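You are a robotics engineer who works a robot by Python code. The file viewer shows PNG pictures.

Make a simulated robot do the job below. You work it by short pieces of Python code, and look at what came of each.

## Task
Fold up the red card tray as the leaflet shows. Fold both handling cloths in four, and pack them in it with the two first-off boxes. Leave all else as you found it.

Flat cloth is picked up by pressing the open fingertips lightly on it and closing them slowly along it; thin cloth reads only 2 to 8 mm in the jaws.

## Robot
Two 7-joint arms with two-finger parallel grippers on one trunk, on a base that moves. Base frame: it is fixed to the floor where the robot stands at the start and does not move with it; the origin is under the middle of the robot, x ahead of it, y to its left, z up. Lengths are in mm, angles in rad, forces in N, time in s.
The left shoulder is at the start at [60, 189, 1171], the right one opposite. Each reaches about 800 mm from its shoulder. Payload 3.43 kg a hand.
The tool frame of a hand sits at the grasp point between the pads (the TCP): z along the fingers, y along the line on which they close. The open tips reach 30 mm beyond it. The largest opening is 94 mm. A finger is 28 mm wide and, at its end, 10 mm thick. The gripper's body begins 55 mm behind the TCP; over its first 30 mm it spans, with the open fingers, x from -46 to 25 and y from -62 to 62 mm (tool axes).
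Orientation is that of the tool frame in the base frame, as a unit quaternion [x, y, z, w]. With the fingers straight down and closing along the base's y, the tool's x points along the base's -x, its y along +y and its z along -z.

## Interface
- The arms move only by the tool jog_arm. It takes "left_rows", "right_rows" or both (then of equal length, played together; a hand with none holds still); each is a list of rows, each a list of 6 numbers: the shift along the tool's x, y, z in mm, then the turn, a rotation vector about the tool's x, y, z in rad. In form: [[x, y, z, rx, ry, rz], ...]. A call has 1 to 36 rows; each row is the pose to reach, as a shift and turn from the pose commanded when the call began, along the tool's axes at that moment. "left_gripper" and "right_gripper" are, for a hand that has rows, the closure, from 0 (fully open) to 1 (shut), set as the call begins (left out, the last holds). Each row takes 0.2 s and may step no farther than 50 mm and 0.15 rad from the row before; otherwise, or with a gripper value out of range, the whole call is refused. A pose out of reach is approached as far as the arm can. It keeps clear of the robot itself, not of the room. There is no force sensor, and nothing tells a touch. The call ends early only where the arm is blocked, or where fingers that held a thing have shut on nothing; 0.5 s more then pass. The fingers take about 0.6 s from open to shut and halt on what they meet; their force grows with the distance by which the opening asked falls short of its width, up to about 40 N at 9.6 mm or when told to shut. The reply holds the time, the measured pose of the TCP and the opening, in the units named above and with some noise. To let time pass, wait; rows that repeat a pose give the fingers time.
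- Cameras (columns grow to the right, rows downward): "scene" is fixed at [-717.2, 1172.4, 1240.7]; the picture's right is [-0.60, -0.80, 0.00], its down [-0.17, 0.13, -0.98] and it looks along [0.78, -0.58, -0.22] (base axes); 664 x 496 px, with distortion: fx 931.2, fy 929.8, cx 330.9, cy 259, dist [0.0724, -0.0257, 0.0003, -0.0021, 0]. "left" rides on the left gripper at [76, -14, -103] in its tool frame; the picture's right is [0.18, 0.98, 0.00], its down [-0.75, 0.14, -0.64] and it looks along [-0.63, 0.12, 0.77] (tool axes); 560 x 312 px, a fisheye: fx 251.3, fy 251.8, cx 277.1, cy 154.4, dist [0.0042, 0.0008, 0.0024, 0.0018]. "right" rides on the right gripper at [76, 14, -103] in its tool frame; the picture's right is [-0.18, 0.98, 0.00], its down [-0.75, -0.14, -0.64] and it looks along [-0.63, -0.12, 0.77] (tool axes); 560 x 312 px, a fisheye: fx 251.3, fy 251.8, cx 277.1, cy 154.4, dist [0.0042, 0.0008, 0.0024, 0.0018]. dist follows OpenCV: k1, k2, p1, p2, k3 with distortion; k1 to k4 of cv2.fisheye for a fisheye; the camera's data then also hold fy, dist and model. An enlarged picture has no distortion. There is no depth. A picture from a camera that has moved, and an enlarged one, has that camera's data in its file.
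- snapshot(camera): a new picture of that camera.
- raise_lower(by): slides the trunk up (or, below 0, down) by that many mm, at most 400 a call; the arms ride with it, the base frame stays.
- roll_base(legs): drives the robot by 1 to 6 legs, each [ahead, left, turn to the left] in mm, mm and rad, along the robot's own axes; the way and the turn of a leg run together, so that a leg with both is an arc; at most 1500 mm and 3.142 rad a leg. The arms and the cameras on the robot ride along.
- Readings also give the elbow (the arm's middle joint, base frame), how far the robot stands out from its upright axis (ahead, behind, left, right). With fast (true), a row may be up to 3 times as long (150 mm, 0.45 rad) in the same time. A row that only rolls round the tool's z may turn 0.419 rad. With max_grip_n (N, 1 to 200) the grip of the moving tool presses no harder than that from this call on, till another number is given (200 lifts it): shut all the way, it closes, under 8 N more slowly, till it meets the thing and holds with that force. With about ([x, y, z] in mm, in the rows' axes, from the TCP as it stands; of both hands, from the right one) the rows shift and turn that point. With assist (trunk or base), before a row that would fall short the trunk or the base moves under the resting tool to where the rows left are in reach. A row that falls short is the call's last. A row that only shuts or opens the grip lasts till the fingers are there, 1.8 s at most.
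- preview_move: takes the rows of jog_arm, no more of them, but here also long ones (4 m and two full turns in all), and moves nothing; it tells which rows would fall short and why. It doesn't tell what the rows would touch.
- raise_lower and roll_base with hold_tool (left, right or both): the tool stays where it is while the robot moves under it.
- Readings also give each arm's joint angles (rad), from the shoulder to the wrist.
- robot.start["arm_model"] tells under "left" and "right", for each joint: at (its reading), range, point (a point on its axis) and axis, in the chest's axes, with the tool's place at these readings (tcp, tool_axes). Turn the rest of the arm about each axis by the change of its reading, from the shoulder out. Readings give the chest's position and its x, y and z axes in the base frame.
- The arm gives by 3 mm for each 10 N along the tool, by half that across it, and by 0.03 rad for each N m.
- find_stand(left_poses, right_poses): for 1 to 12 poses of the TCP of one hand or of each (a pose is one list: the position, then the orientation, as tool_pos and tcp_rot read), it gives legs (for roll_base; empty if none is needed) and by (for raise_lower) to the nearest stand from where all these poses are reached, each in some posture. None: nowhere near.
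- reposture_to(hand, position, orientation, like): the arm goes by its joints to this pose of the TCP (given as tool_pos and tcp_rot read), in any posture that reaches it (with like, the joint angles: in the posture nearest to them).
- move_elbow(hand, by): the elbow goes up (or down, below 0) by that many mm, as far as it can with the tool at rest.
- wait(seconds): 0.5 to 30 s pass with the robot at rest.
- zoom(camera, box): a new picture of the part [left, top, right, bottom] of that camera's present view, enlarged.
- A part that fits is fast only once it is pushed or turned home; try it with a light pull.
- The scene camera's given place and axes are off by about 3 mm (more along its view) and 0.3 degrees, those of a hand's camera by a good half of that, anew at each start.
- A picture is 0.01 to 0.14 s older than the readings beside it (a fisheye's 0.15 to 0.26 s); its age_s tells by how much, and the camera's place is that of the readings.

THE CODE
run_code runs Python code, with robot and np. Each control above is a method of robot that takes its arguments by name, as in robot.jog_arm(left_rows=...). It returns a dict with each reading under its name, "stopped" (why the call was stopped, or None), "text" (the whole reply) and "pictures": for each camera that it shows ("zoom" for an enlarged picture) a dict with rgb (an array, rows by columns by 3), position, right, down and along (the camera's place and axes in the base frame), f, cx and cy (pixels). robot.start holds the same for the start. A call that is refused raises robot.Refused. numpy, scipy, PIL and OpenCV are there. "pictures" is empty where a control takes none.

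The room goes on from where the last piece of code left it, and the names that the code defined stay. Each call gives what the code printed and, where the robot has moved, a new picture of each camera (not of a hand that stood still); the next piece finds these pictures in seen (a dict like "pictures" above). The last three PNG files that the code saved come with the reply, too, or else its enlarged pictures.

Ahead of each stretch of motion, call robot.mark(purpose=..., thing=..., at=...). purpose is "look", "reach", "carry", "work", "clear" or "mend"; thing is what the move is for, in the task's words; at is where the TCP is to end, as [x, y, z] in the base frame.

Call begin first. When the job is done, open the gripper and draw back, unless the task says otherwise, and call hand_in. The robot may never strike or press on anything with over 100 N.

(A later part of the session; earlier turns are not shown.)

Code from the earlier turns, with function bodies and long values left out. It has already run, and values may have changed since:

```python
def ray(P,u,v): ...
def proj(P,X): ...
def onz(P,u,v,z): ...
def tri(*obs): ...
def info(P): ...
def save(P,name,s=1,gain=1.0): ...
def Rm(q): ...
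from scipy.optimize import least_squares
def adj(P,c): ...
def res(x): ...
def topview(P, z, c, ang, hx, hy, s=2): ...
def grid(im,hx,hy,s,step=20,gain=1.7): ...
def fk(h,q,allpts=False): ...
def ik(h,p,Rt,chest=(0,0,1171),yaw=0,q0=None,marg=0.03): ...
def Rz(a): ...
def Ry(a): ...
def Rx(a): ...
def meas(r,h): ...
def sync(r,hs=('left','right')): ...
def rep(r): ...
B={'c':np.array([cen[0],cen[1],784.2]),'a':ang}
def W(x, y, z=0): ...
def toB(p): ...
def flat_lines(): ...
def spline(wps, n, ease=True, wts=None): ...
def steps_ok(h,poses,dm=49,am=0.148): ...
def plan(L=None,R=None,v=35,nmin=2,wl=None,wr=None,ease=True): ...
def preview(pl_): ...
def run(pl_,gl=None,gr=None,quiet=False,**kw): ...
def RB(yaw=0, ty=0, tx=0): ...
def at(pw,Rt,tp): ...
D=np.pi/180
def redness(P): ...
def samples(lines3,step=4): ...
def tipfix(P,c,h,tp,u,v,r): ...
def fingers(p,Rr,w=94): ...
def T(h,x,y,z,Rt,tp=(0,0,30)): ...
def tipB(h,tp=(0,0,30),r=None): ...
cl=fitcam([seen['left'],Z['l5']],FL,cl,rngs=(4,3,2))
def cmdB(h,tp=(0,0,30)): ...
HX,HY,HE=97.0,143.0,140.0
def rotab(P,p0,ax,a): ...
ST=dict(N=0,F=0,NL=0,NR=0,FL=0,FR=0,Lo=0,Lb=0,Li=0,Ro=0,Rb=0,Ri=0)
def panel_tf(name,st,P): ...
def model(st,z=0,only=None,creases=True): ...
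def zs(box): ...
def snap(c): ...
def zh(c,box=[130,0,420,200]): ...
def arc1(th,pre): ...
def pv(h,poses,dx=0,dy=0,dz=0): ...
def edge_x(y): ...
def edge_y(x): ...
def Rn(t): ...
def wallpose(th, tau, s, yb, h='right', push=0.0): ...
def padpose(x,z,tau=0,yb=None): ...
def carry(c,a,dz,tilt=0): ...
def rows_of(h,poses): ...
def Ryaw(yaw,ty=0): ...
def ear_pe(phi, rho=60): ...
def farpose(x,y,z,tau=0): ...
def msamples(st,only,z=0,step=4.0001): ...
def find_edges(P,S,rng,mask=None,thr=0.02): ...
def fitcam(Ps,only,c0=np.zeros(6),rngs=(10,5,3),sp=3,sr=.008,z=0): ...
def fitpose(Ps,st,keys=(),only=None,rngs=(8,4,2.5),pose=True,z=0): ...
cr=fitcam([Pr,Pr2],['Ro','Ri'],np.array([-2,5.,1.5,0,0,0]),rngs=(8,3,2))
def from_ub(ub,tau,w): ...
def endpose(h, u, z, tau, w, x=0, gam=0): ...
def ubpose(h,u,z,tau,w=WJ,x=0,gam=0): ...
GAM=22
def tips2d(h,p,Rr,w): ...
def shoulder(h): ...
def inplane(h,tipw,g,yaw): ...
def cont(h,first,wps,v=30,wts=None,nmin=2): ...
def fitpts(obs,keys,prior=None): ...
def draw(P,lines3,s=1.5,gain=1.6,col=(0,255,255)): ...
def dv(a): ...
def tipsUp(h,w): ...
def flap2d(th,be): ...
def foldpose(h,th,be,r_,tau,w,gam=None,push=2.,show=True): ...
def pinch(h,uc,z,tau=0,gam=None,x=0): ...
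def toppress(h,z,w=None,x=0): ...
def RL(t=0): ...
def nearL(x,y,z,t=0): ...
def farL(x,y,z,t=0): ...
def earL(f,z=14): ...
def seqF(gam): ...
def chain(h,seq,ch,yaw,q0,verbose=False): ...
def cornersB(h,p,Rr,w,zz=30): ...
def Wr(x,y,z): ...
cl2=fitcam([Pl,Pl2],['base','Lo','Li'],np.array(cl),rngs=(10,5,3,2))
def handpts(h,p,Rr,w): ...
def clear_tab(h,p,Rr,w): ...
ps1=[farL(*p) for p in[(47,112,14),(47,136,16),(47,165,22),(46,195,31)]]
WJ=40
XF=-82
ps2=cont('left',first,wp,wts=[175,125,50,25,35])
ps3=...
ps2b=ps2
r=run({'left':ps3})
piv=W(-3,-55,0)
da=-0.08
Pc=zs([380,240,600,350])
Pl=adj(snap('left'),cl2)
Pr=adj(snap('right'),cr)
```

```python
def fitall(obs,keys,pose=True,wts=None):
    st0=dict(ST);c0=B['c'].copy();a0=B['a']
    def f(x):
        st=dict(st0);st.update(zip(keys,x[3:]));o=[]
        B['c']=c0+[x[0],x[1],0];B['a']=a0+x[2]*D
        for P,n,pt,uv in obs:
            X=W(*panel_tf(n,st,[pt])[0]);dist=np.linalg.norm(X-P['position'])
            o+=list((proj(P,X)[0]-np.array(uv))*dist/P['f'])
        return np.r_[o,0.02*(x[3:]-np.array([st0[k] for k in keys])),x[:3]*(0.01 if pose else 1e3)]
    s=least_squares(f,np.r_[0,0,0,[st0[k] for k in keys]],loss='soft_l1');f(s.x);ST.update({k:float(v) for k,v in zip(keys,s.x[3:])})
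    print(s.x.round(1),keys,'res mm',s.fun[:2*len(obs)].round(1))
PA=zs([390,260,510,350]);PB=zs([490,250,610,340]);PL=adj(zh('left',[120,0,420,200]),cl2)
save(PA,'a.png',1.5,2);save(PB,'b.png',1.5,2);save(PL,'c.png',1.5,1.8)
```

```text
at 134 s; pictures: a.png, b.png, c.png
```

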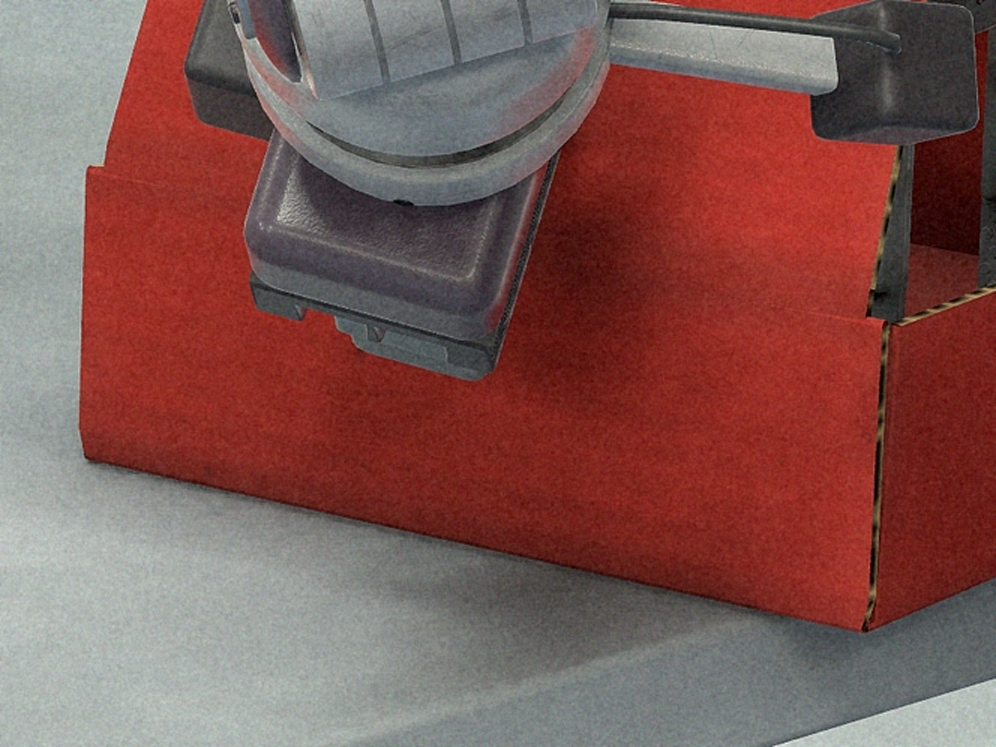

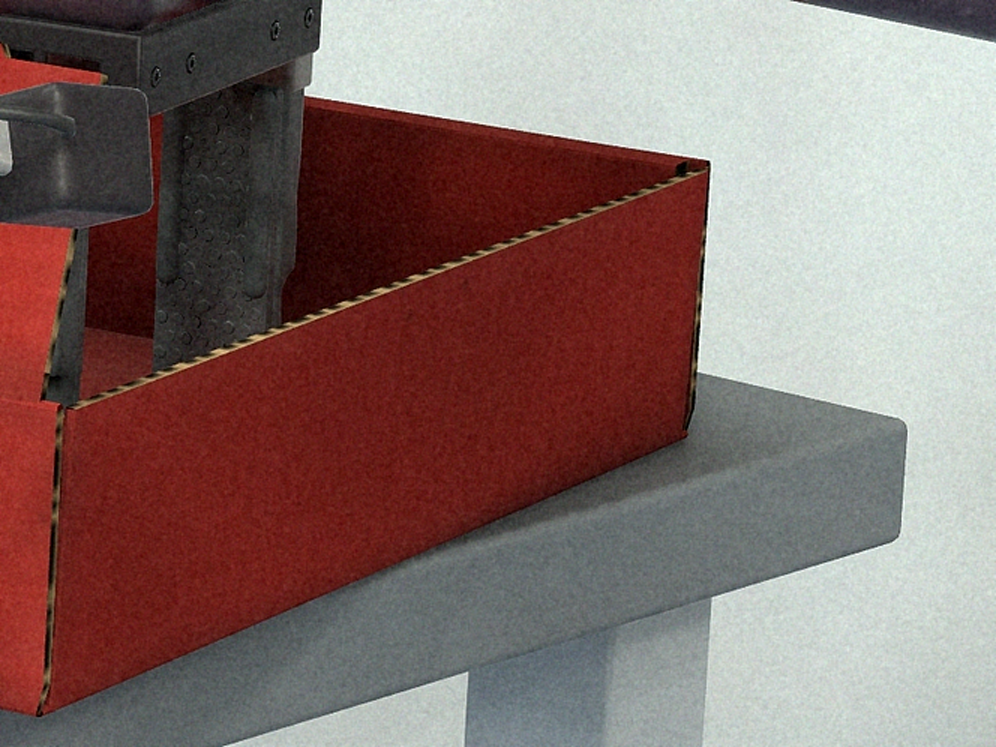

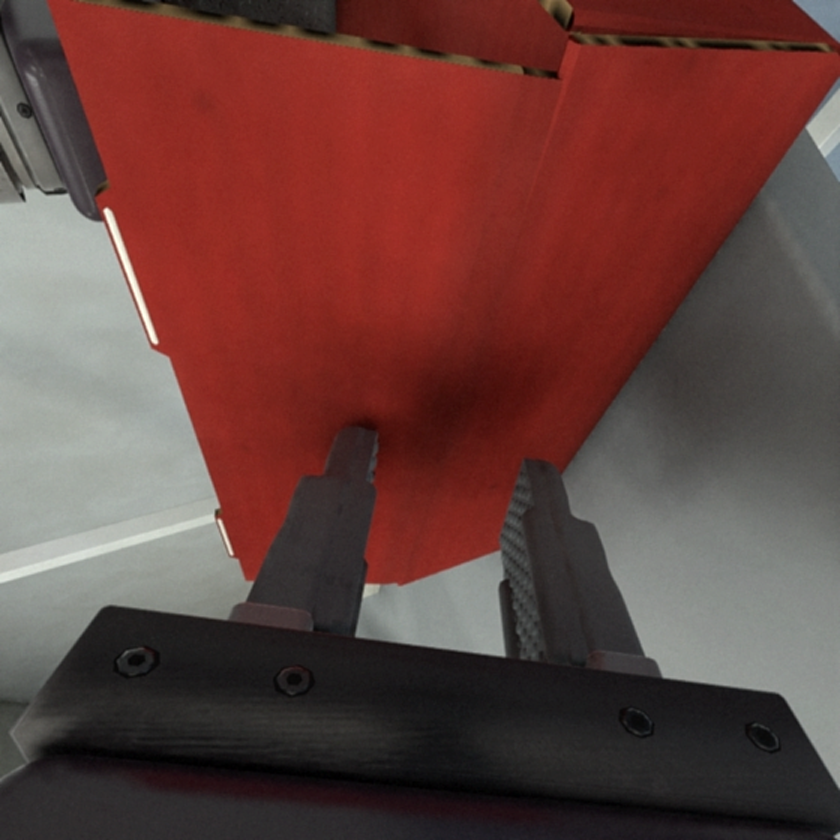

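```python
k=1/1.5
obs=[(PA,'Lo',(98.5,206.3,-3),(87*k,167*k)),(PA,'Lo',(-98.5,206.3,-3),(884*k,321*k)),(PA,'base',(97,143,-3),(86*k,458*k)),(PA,'base',(-97,143,-3),(866*k,631*k)),
(PB,'Ro',(-98.5,-206.3,-3),(710*k,162*k)),(PB,'base',(-98,-140,-3),(686*k,436*k)),
(PL,'Lo',(-98.5,206.3,-3),(570*k,42*k)),(PL,'Lo',(98.5,206.3,-3),(400*k,585*k)),(PL,'Li',(-67,276.3,-3),(98*k,202*k)),(PL,'Li',(-36,276.3,-3),(152*k,348*k)),(PL,'Li',(91.3,273.5,-3),(246*k,580*k)),(PL,'Li',(36,276.3,-3),(215*k,517*k)),(PL,'Lo',(-98.5,146,-3),(838*k,55*k))]
fitall(obs,('Lo','Lb'));print(B,tipsUp('left',WJ),tipB('left',[14,0,30]),tipB('right'))
save(draw(PA,model(ST,z=-3),gain=2),'a.png');save(draw(PL,model(ST,z=-3)+fingers(*meas(r,'left'),WJ)),'b.png');save(draw(Pr,model(ST),2,2.5),'c.png')
```

```text
[  6.  -10.7  -0.2  92.2  11.4] ('Lo', 'Lb') res mm [-0.2 -1.5 -1.3 -1.1 -0.6 -1.6 -2.2 -1.2  0.3 -1.1 -0.7  0.1  0.9 -2.4 -0.2 -5.9  2.6  0.4  2.5  0.7  1.5 -0.7  1.8 -0.5  0.2 -2.4]
{'c': array([434.148, -69.762, 784.2  ]), 'a': np.float64(0.21086120733137734)} [(np.float64(1.7), np.float64(79.9)), (np.float64(22.9), np.float64(46.1))] [-20.552 155.323  62.998] [ -6.364 -43.836   1.101]
at 134 s; pictures: a.png, b.png, c.png
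```

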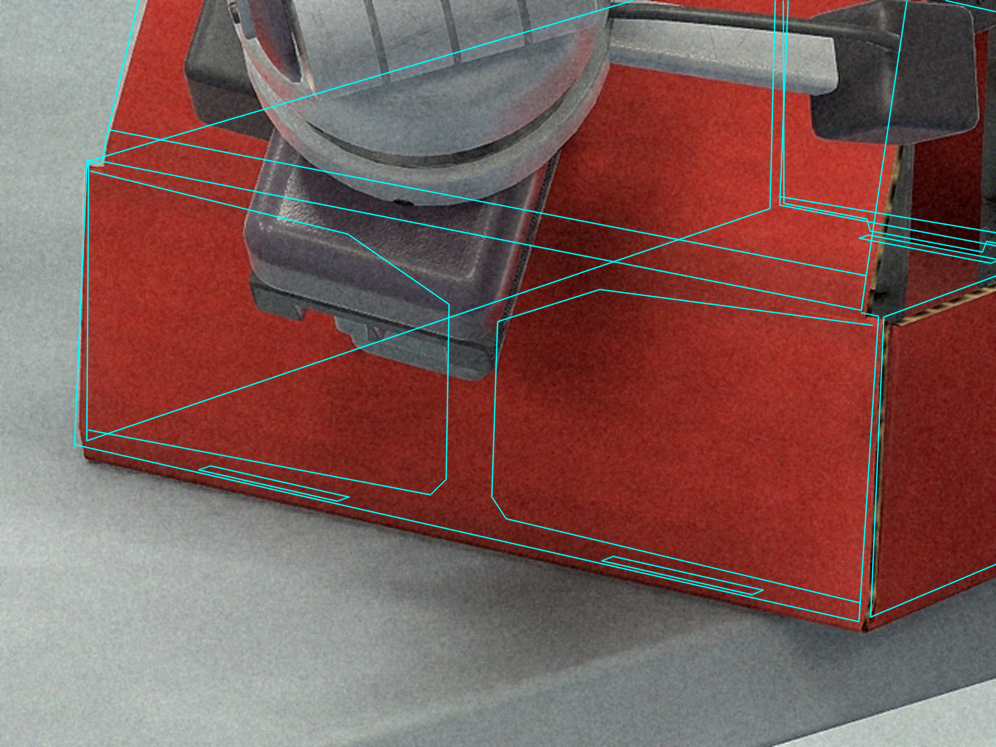

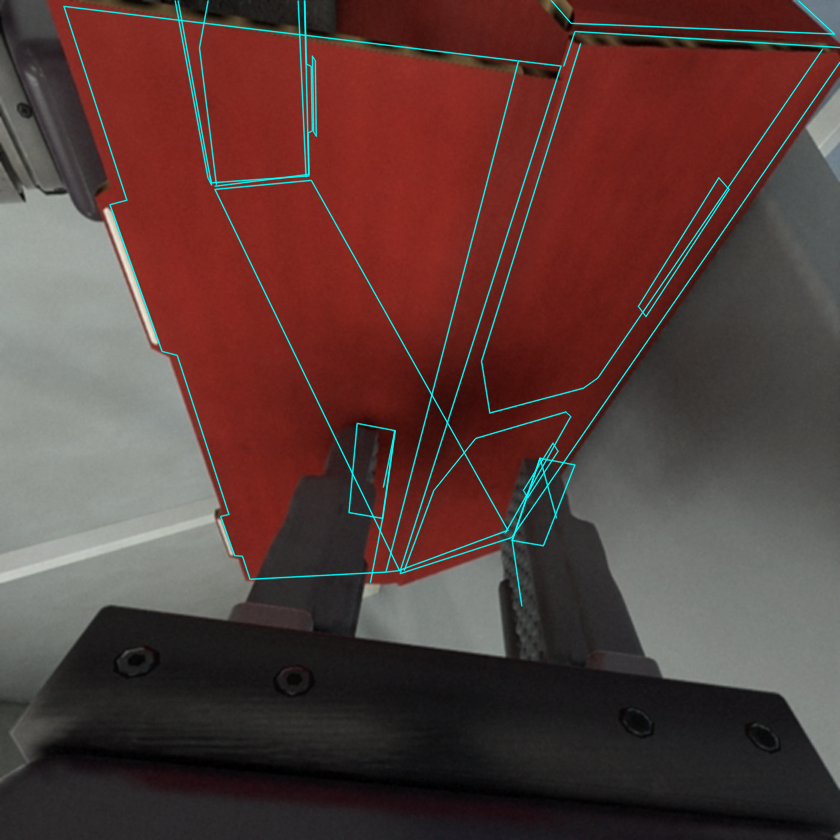

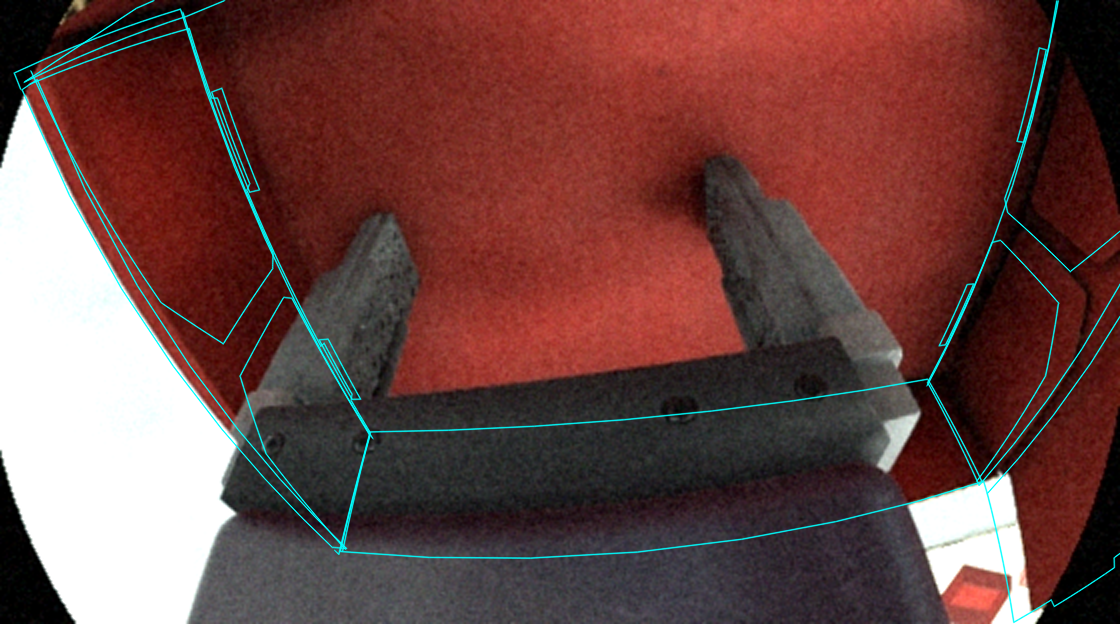

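```python
B['c']=B['c']+Rz(B['a'])@np.array([-1.5,4.0,0])
XO=-16
def foldL(th,be,r_,tau,w,x=None,push=2.,show=True):
    H1,H2=flap2d(th,be);d=dv(th+be);n=dv(th+be-90);y=np.array([-np.cos(tau*D),np.sin(tau*D)])
    P=H2+r_*d+(1.5-push)*n
    Up=P-10*y if y@n<0 else P
    Lp=Up-w*y
    if show: print((th,be),'Up',Up.round(1),'Lp',Lp.round(1),'outer wall there',round((Lp[1]+1.5)/np.tan(th*D)+1.5,1))
    return endpose('left',Lp[0],Lp[1],tau,w,x=XO if x is None else x,gam=GAM)
print(tipsUp('left',WJ),tipB('left',[14,0,30]))
WJ=50
spec=[(92,12,20,57),(92,22,24,53),(92,36,28,47),(92,50,29,40),(92,63,29,33),(92,74,29,27),(90,82,29,24),(87,90,29,22)]
ps=[foldL(*s,WJ) for s in spec]
print(steps_ok('left',ps));rr=preview({'left':ps})
if steps_ok('left',ps) and 'every row' in rr['text']:
    robot.mark(purpose='work',thing='red card tray',at=[float(v) for v in ps[-1][0]])
    r=run({'left':ps},gl=1-WJ/94)
    ST.update(Lo=88,Lb=80,Li=8,NL=92,FL=90)
    PA=zs([390,240,550,360]);Pr=adj(snap('right'),cr);PL=adj(zh('left',[120,0,420,200]),cl)
    print(tipsUp('left',WJ))
    save(draw(PA,model(ST,z=-3,only=['Lo','Li','N']),gain=2),'a.png');save(draw(PL,model(ST,z=-3,only=['Lo','Lb','Li'])+fingers(*meas(r,'left'),WJ)),'b.png');save(Pr,'c.png',2,2.5)
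```

```text
[(np.float64(-2.3), np.float64(79.9)), (np.float64(18.9), np.float64(46.1))] [-19.052 151.323  62.998]
(92, 12) Up [-3.8 79.7] Lp [23.4 37.7] outer wall there 0.1
(92, 22) Up [-9.3 82.1] Lp [20.8 42.2] outer wall there -0.0
(92, 36) Up [-17.3  81.9] Lp [16.8 45.4] outer wall there -0.1
(92, 50) Up [-30.9  83.7] Lp [ 7.4 51.6] outer wall there -0.4
(92, 63) Up [-35.1  76.7] Lp [ 6.9 49.5] outer wall there -0.3
(92, 74) Up [-37.3  70.2] Lp [ 7.3 47.5] outer wall there -0.2
(90, 82) Up [-35.7  66.5] Lp [10.  46.2] outer wall there 1.5
(87, 90) Up [-32.6  63.9] Lp [13.8 45.2] outer wall there 3.9
True
preview: every row is in reach
t=135.9 stopped=None
 left p=[388.7  72.8 872.5] w=49.6 q=[-0.06  0.66  0.52  2.05 -0.41 -0.63  0.75] dp=[ 1.9 -1.7  1.1] dr=[-0.005 -0.002  0.002]
 right p=[ 439.6 -114.9  813.5] w=94.0 q=[-0.29  1.03  0.26  1.5  -0.01  0.34  0.  ] dp=[3.8 0.8 6.6] dr=[-0.001 -0.008 -0.005]
left joints allow a turn about the tool's z of: [4.363, -2.269]
[(np.float64(-34.8), np.float64(65.2)), (np.float64(11.5), np.float64(46.2))]
at 136 s; pictures: scene, left, a.png, b.png, c.png
```

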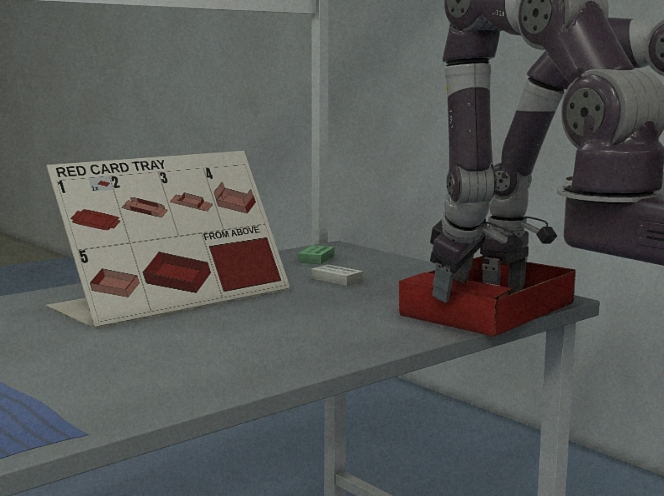

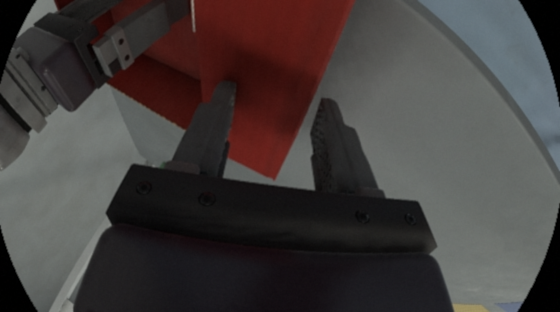

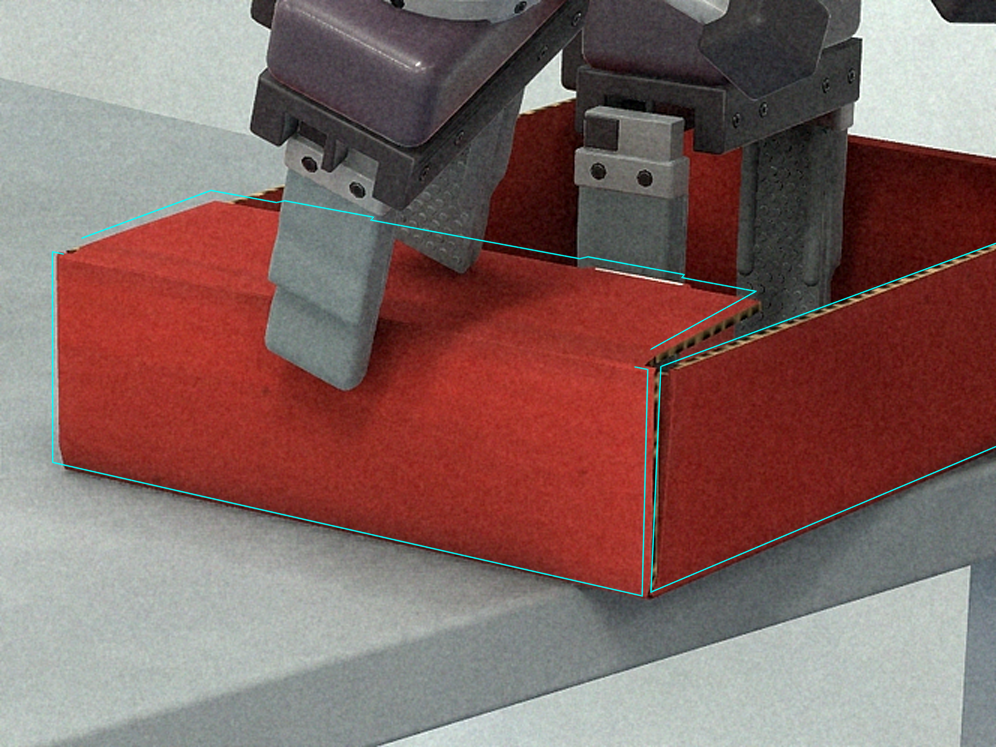

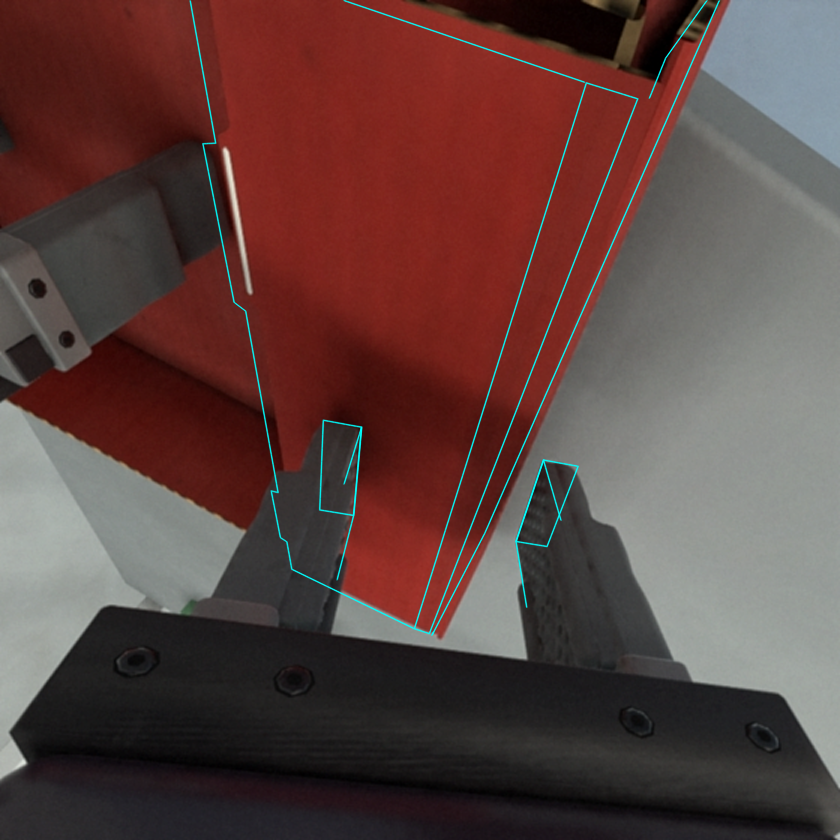

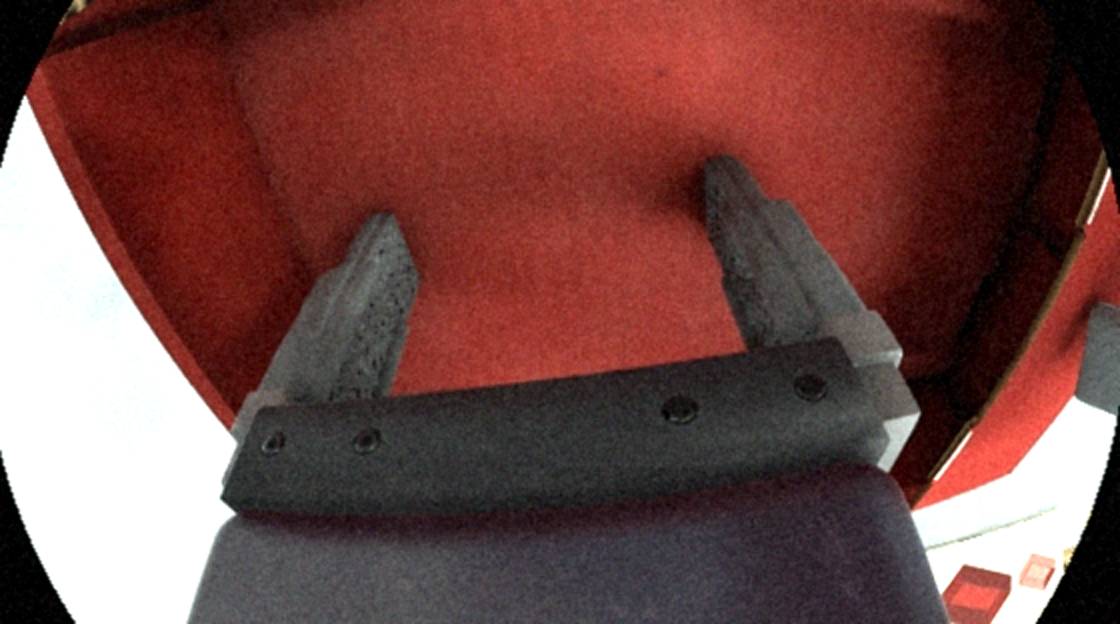

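```python
PRz=adj(zh('right',[430,0,560,260]),cr)
save(PRz,'a.png',1.5,3.5)
obs=[(PL,'Lo',(98.5,206.3,-3),(441*k,638*k)),(PL,'Li',(-66.5,276.3,-3),(219*k,143*k)),(PL,'Li',(-36.5,276.3,-3),(245*k,298*k)),(PL,'Lb',(-94.5,206.3,-3),(658*k,80*k)),
(PA,'Lo',(98.5,206.3,-3),(57*k,255*k)),(PA,'Lo',(-98.5,206.3,-3),(650*k,369*k)),(PA,'base',(97,143,-3),(63*k,467*k)),(PA,'base',(-97,143,-3),(646*k,597*k)),(PA,'Li',(-91.3,273.5,-3),(760*k,300*k))]
ST.update(Lb=82,Li=10)
Bk=dict(c=B['c'].copy(),a=B['a'])
fitall(obs,('Lo','Li'));print(B)
save(draw(PL,model(ST,z=-3,only=['Lo','Lb','Li'])+fingers(*meas(r,'left'),WJ)),'b.png')
save(draw(PRz,model(ST,only=['base','NL','FL']),gain=3.5),'c.png')
print(tipsUp('left',WJ))
```

```text
[ 0.   0.   0.8 85.4 10.2] ('Lo', 'Li') res mm [-0.2 -0.6 -0.5 -0.7  0.2 -0.6  0.   0.6 -2.4  0.2  0.2  0.8 -0.4  0.5  0.6  0.4 -1.2 -0.5]
{'c': array([431.872, -66.141, 784.2  ]), 'a': np.float64(0.22478448038206217)}
[(np.float64(-34.6), np.float64(65.2)), (np.float64(11.7), np.float64(46.2))]
at 136 s; pictures: a.png, b.png, c.png
```

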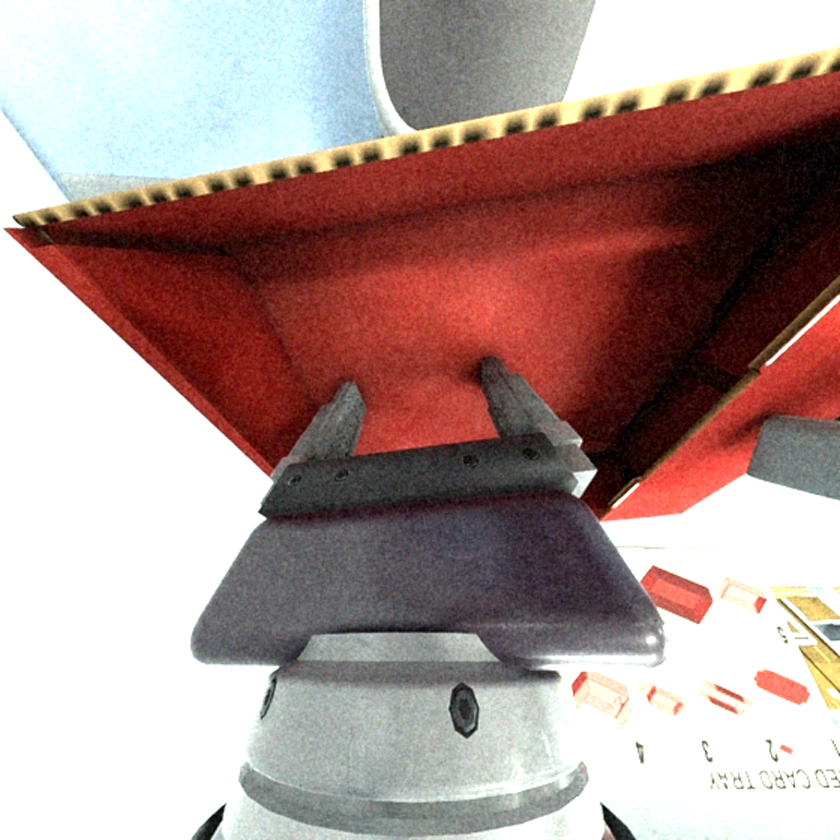

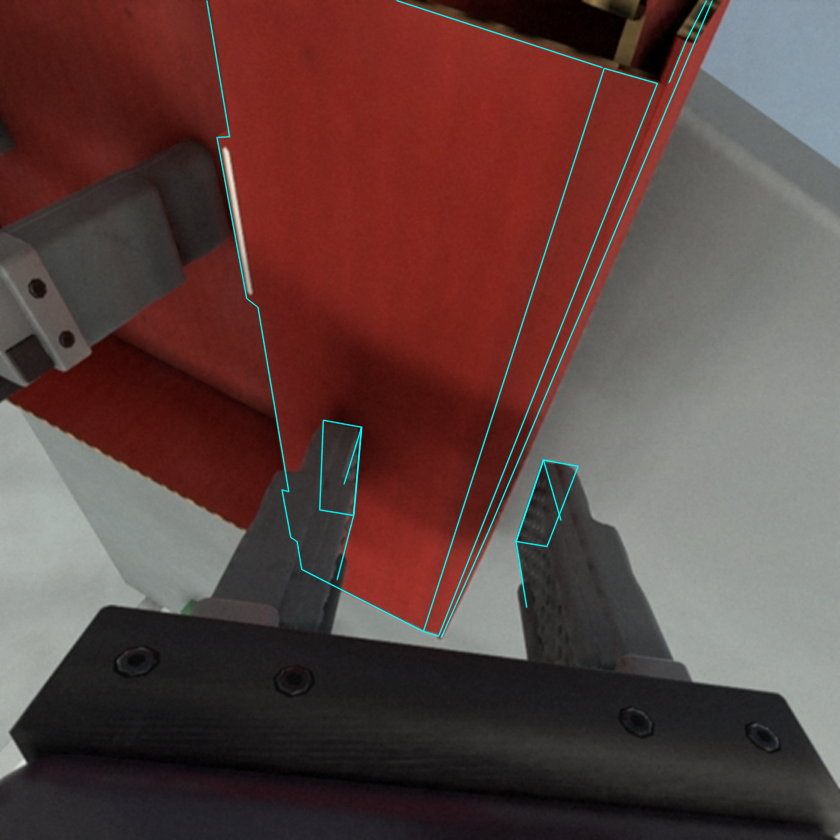

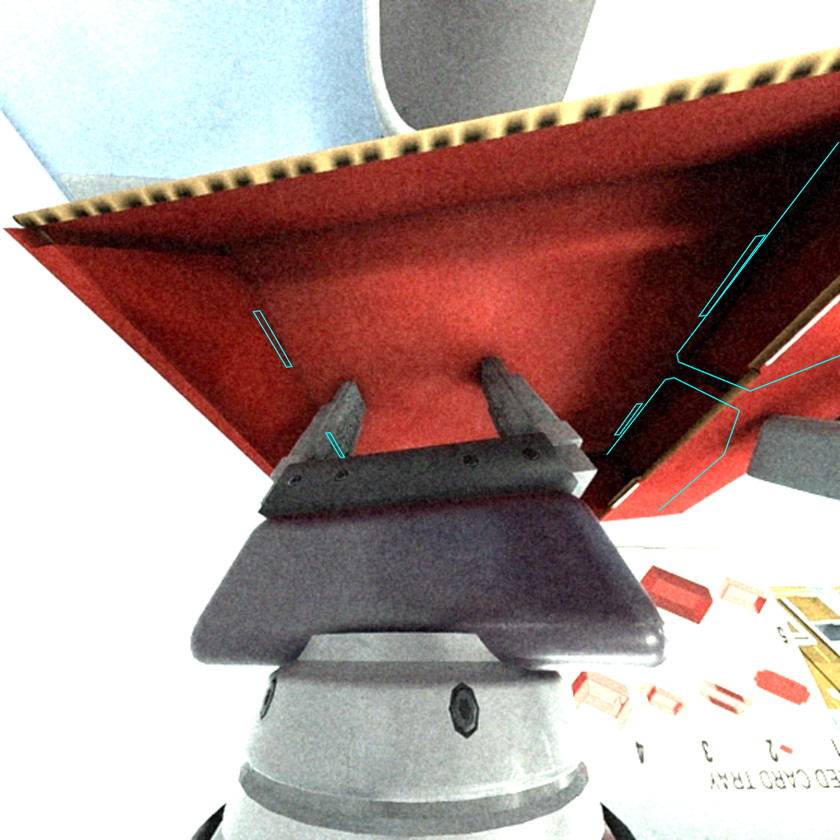

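```python
WJ=40
spec=[(87,93,27,20),(87,104,29,16),(87,118,32,12),(87,131,37,9),(88,139,43,8)]
psa=[foldL(*s,WJ) for s in spec]
psb=[foldL(*s,31) for s in[(88,146,46,7),(88,151,48,6)]]
psc=[foldL(*s,22,push=1.5) for s in[(88,158,46,4),(89,162,44,2)]]
print(steps_ok('left',psa));rr=preview({'left':psa+psb+psc+[pinch('left',-6,22,0,x=XO),pinch('left',1,22,-9.5,x=XO)]})
if steps_ok('left',psa) and 'every row' in rr['text']:
    robot.mark(purpose='work',thing='red card tray',at=[float(v) for v in psa[-1][0]])
    r=run({'left':psa},gl=1-WJ/94)
    ST.update(Lo=87,Lb=85,Li=53)
    PA=zs([390,240,550,360]);PL=adj(zh('left',[120,0,420,200]),cl);PRz=adj(zh('right',[430,0,560,260]),cr)
    print(tipsUp('left',WJ))
    save(draw(PA,model(ST,z=-3,only=['Lo','N']),gain=2),'a.png');save(draw(PL,model(ST,z=-3,only=['Lo','Lb','Li'])),'b.png');save(PRz,'c.png',1.5,3)
```

```text
(87, 93) Up [-30.6  62.4] Lp [ 7.  48.7] outer wall there 4.1
(87, 104) Up [-32.   56.9] Lp [ 6.5 45.8] outer wall there 4.0
(87, 118) Up [-32.4  48.9] Lp [ 6.7 40.6] outer wall there 3.7
(87, 131) Up [-32.5  39.7] Lp [ 7.1 33.5] outer wall there 3.3
(88, 139) Up [-33.7  31. ] Lp [ 5.9 25.5] outer wall there 2.4
(88, 146) Up [-31.4  25.3] Lp [-0.6 21.5] outer wall there 2.3
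(88, 151) Up [-29.   21.4] Lp [ 1.8 18.2] outer wall there 2.2
(88, 158) Up [-23.4  20.8] Lp [-1.5 19.3] outer wall there 2.2
(89, 162) Up [-20.2  21.1] Lp [ 1.8 20.4] outer wall there 1.9
True
preview: every row is in reach
t=137.3 stopped=None
 left p=[389.2  60.7 848.8] w=40.0 q=[-0.26  0.71  0.52  1.96  0.14 -0.47  0.38] dp=[ 1.5 -1.2  1.6] dr=[-0.003 -0.003  0.002]
 right p=[ 439.6 -114.9  813.5] w=94.0 q=[-0.29  1.03  0.26  1.5  -0.01  0.34  0.  ] dp=[3.8 0.8 6.6] dr=[-0.001 -0.008 -0.005]
left joints allow a turn about the tool's z of: [3.316, -2.618]
[(np.float64(-35.3), np.float64(32.7)), (np.float64(4.2), np.float64(27.0))]
at 137 s; pictures: scene, left, a.png, b.png, c.png
```

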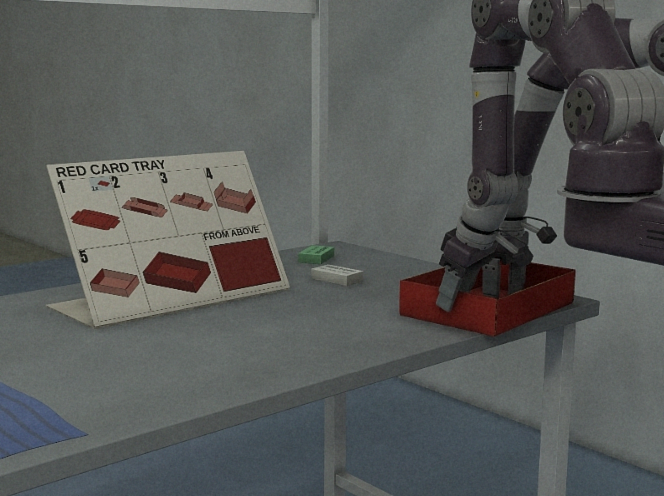

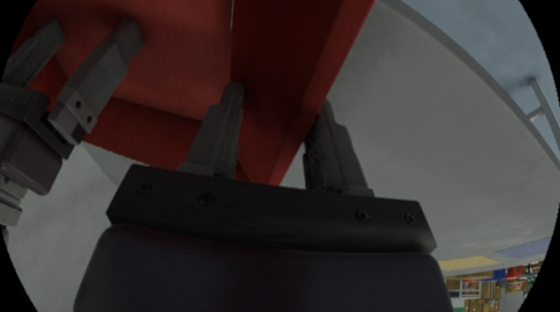

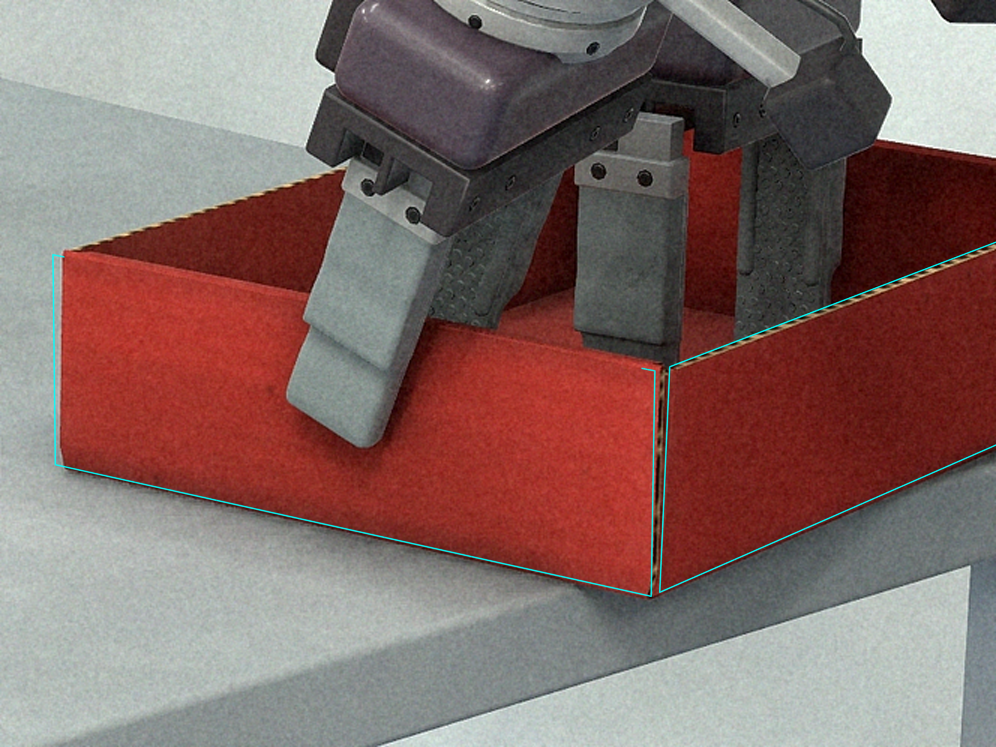

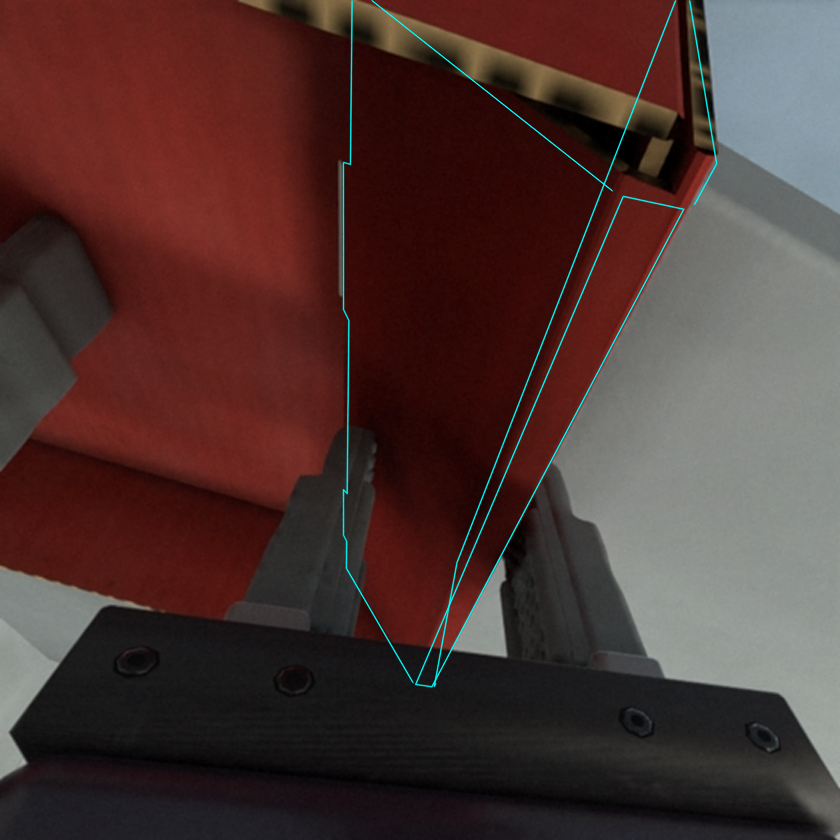

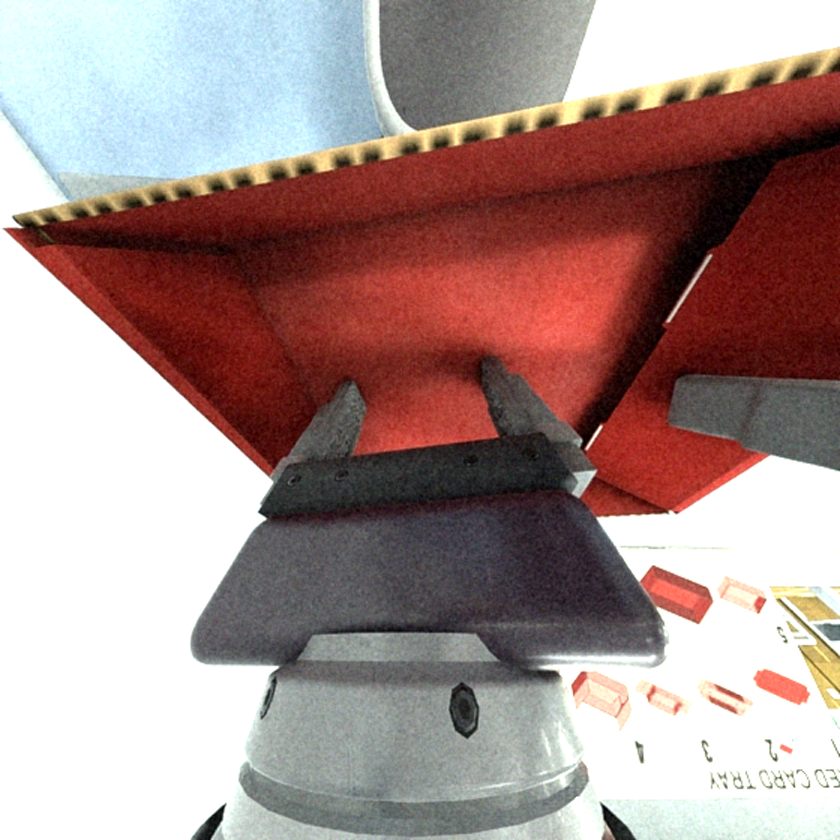

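```python
def eL(u,z,tau,w): return endpose('left',u,z,tau,w,x=XO,gam=GAM)
psb=[eL(4,20,7,31),eL(3.8,16.5,6,31)]
psc=[eL(3.5,17,4,22),eL(3.3,19,2,22)]
robot.mark(purpose='work',thing='red card tray',at=[float(v) for v in psc[-1][0]])
r=run({'left':psb},gl=1-31/94,quiet=True);print(tipsUp('left',31))
r=run({'left':psc},gl=1-22/94);print(tipsUp('left',22));WJ=22
ST.update(Lo=89,Lb=85,Li=76)
PA=zs([390,240,550,360]);PL=adj(zh('left',[120,0,420,200]),cl);PRz=adj(zh('right',[430,0,560,260]),cr)
save(draw(PA,model(ST,z=-3,only=['Lo','N']),gain=2),'a.png');save(draw(PL,model(ST,z=-3,only=['Lo','Lb','Li']),gain=2.4),'b.png');save(PRz,'c.png',1.5,3)
```

```text
[(np.float64(-28.3), np.float64(20.4)), (np.float64(2.6), np.float64(17.2))]
t=138.9 stopped=None
 left p=[388.   63.2 838.2] w=24.4 q=[-0.31  0.77  0.49  1.94  0.37 -0.43  0.17] dp=[ 1.  -1.4 -0.4] dr=[-0.011  0.002 -0.003]
 right p=[ 439.3 -115.1  813.5] w=93.6 q=[-0.29  1.03  0.26  1.5  -0.01  0.34  0.01] dp=[3.5 0.6 6.6] dr=[-0.001 -0.008 -0.005]
left joints allow a turn about the tool's z of: [3.142, -4.189]
[(np.float64(-20.6), np.float64(19.5)), (np.float64(1.4), np.float64(18.5))]
at 139 s; pictures: scene, left, a.png, b.png, c.png
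```

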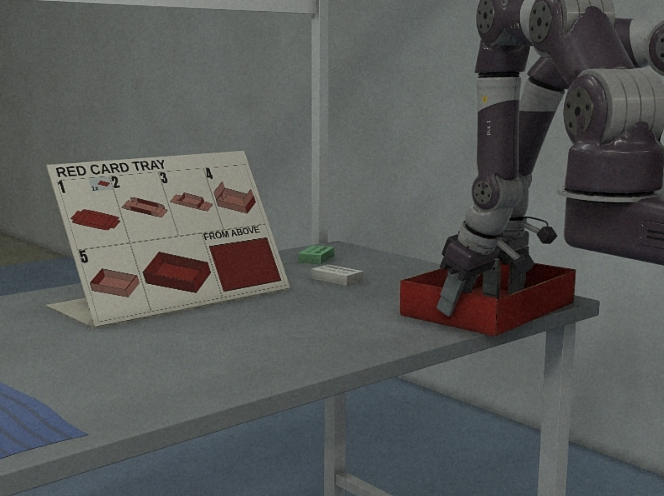

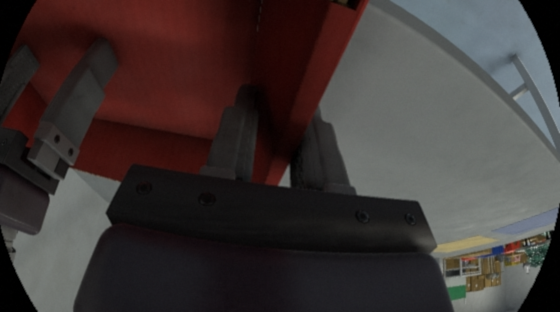

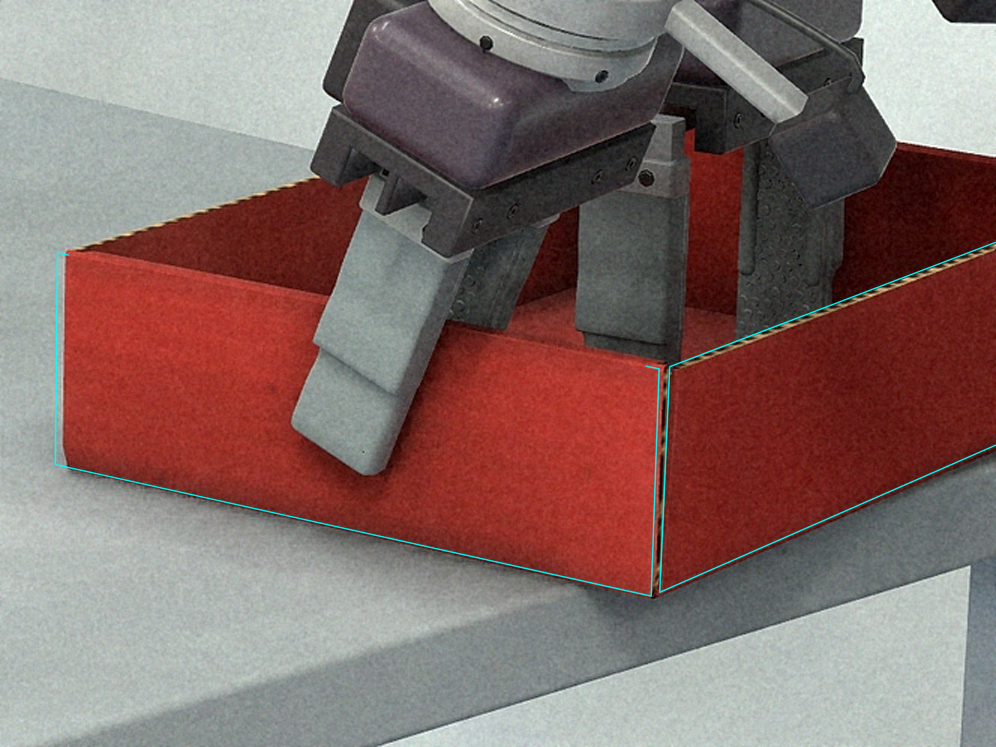

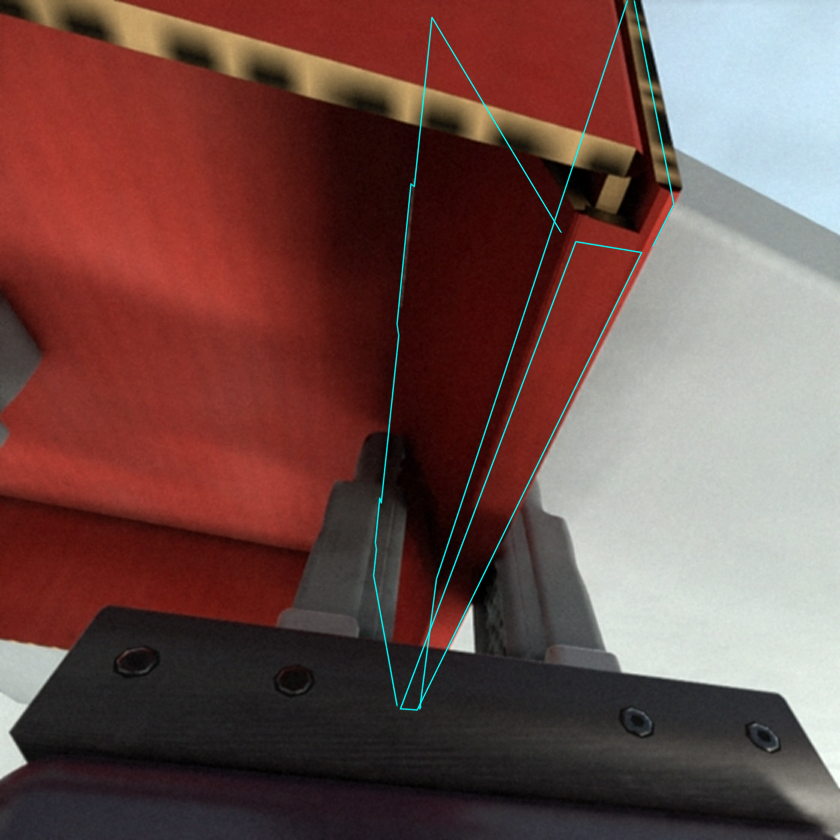

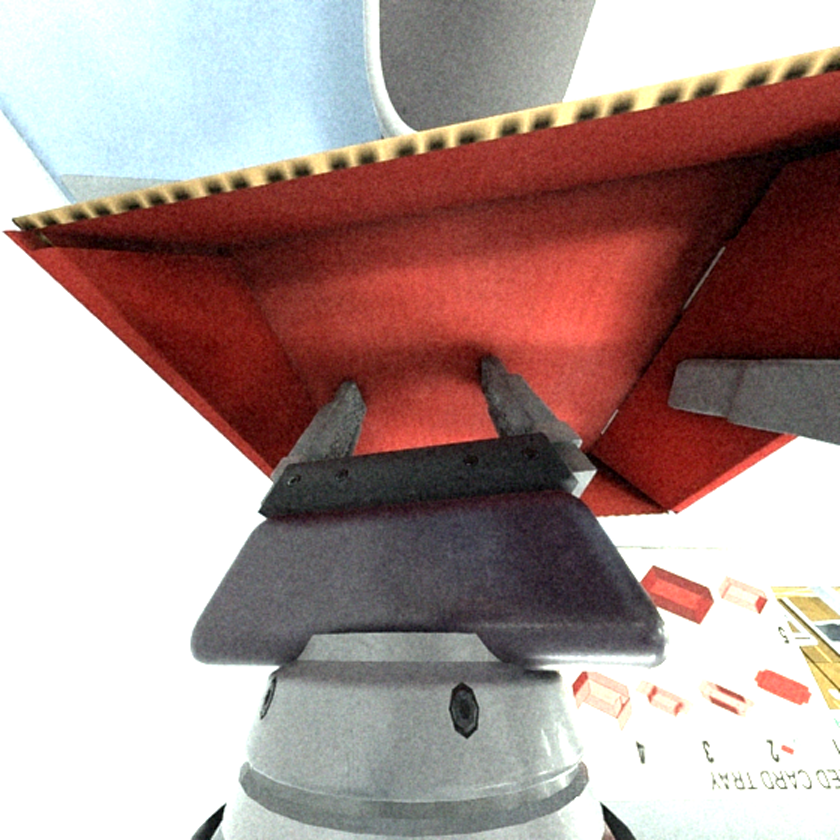

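```python
def pL(u,z,tau): return pinch('left',u,z,tau,x=XO)
ps=[pL(-6.5,21,1),pL(-4.5,23,0),pL(-3.3,24.5,0),pL(-3.0,25,0)]
robot.mark(purpose='work',thing='red card tray',at=[float(v) for v in ps[-1][0]])
r=run({'left':ps},gl=1.0,max_grip_n=30)
print(tipB('left',[14,0,30])-[0,HY,0])
PA=zs([390,240,550,360]);PL=adj(zh('left',[120,0,420,200]),cl);PRz=adj(zh('right',[470,30,560,250]),cr)
save(PA,'a.png',1.5,2);save(PL,'b.png',1.5,2.6);save(PRz,'c.png',1.5,3)
```

```text
t=140.2 stopped=None
 left p=[388.3  67.2 842.4] w=14.0 q=[-0.32  0.76  0.46  1.96  0.47 -0.42  0.08] dp=[ 2.  -0.9 -1.9] dr=[-0.011  0.    -0.   ]
 right p=[ 439.9 -114.8  813.9] w=93.6 q=[-0.28  1.03  0.26  1.51  0.    0.34 -0.01] dp=[4.1 0.9 7. ] dr=[ 0.005 -0.005 -0.009]
left joints allow a turn about the tool's z of: [2.967, -4.363]
[-14.284  -4.655  23.147]
at 140 s; pictures: scene, left, a.png, b.png, c.png
```

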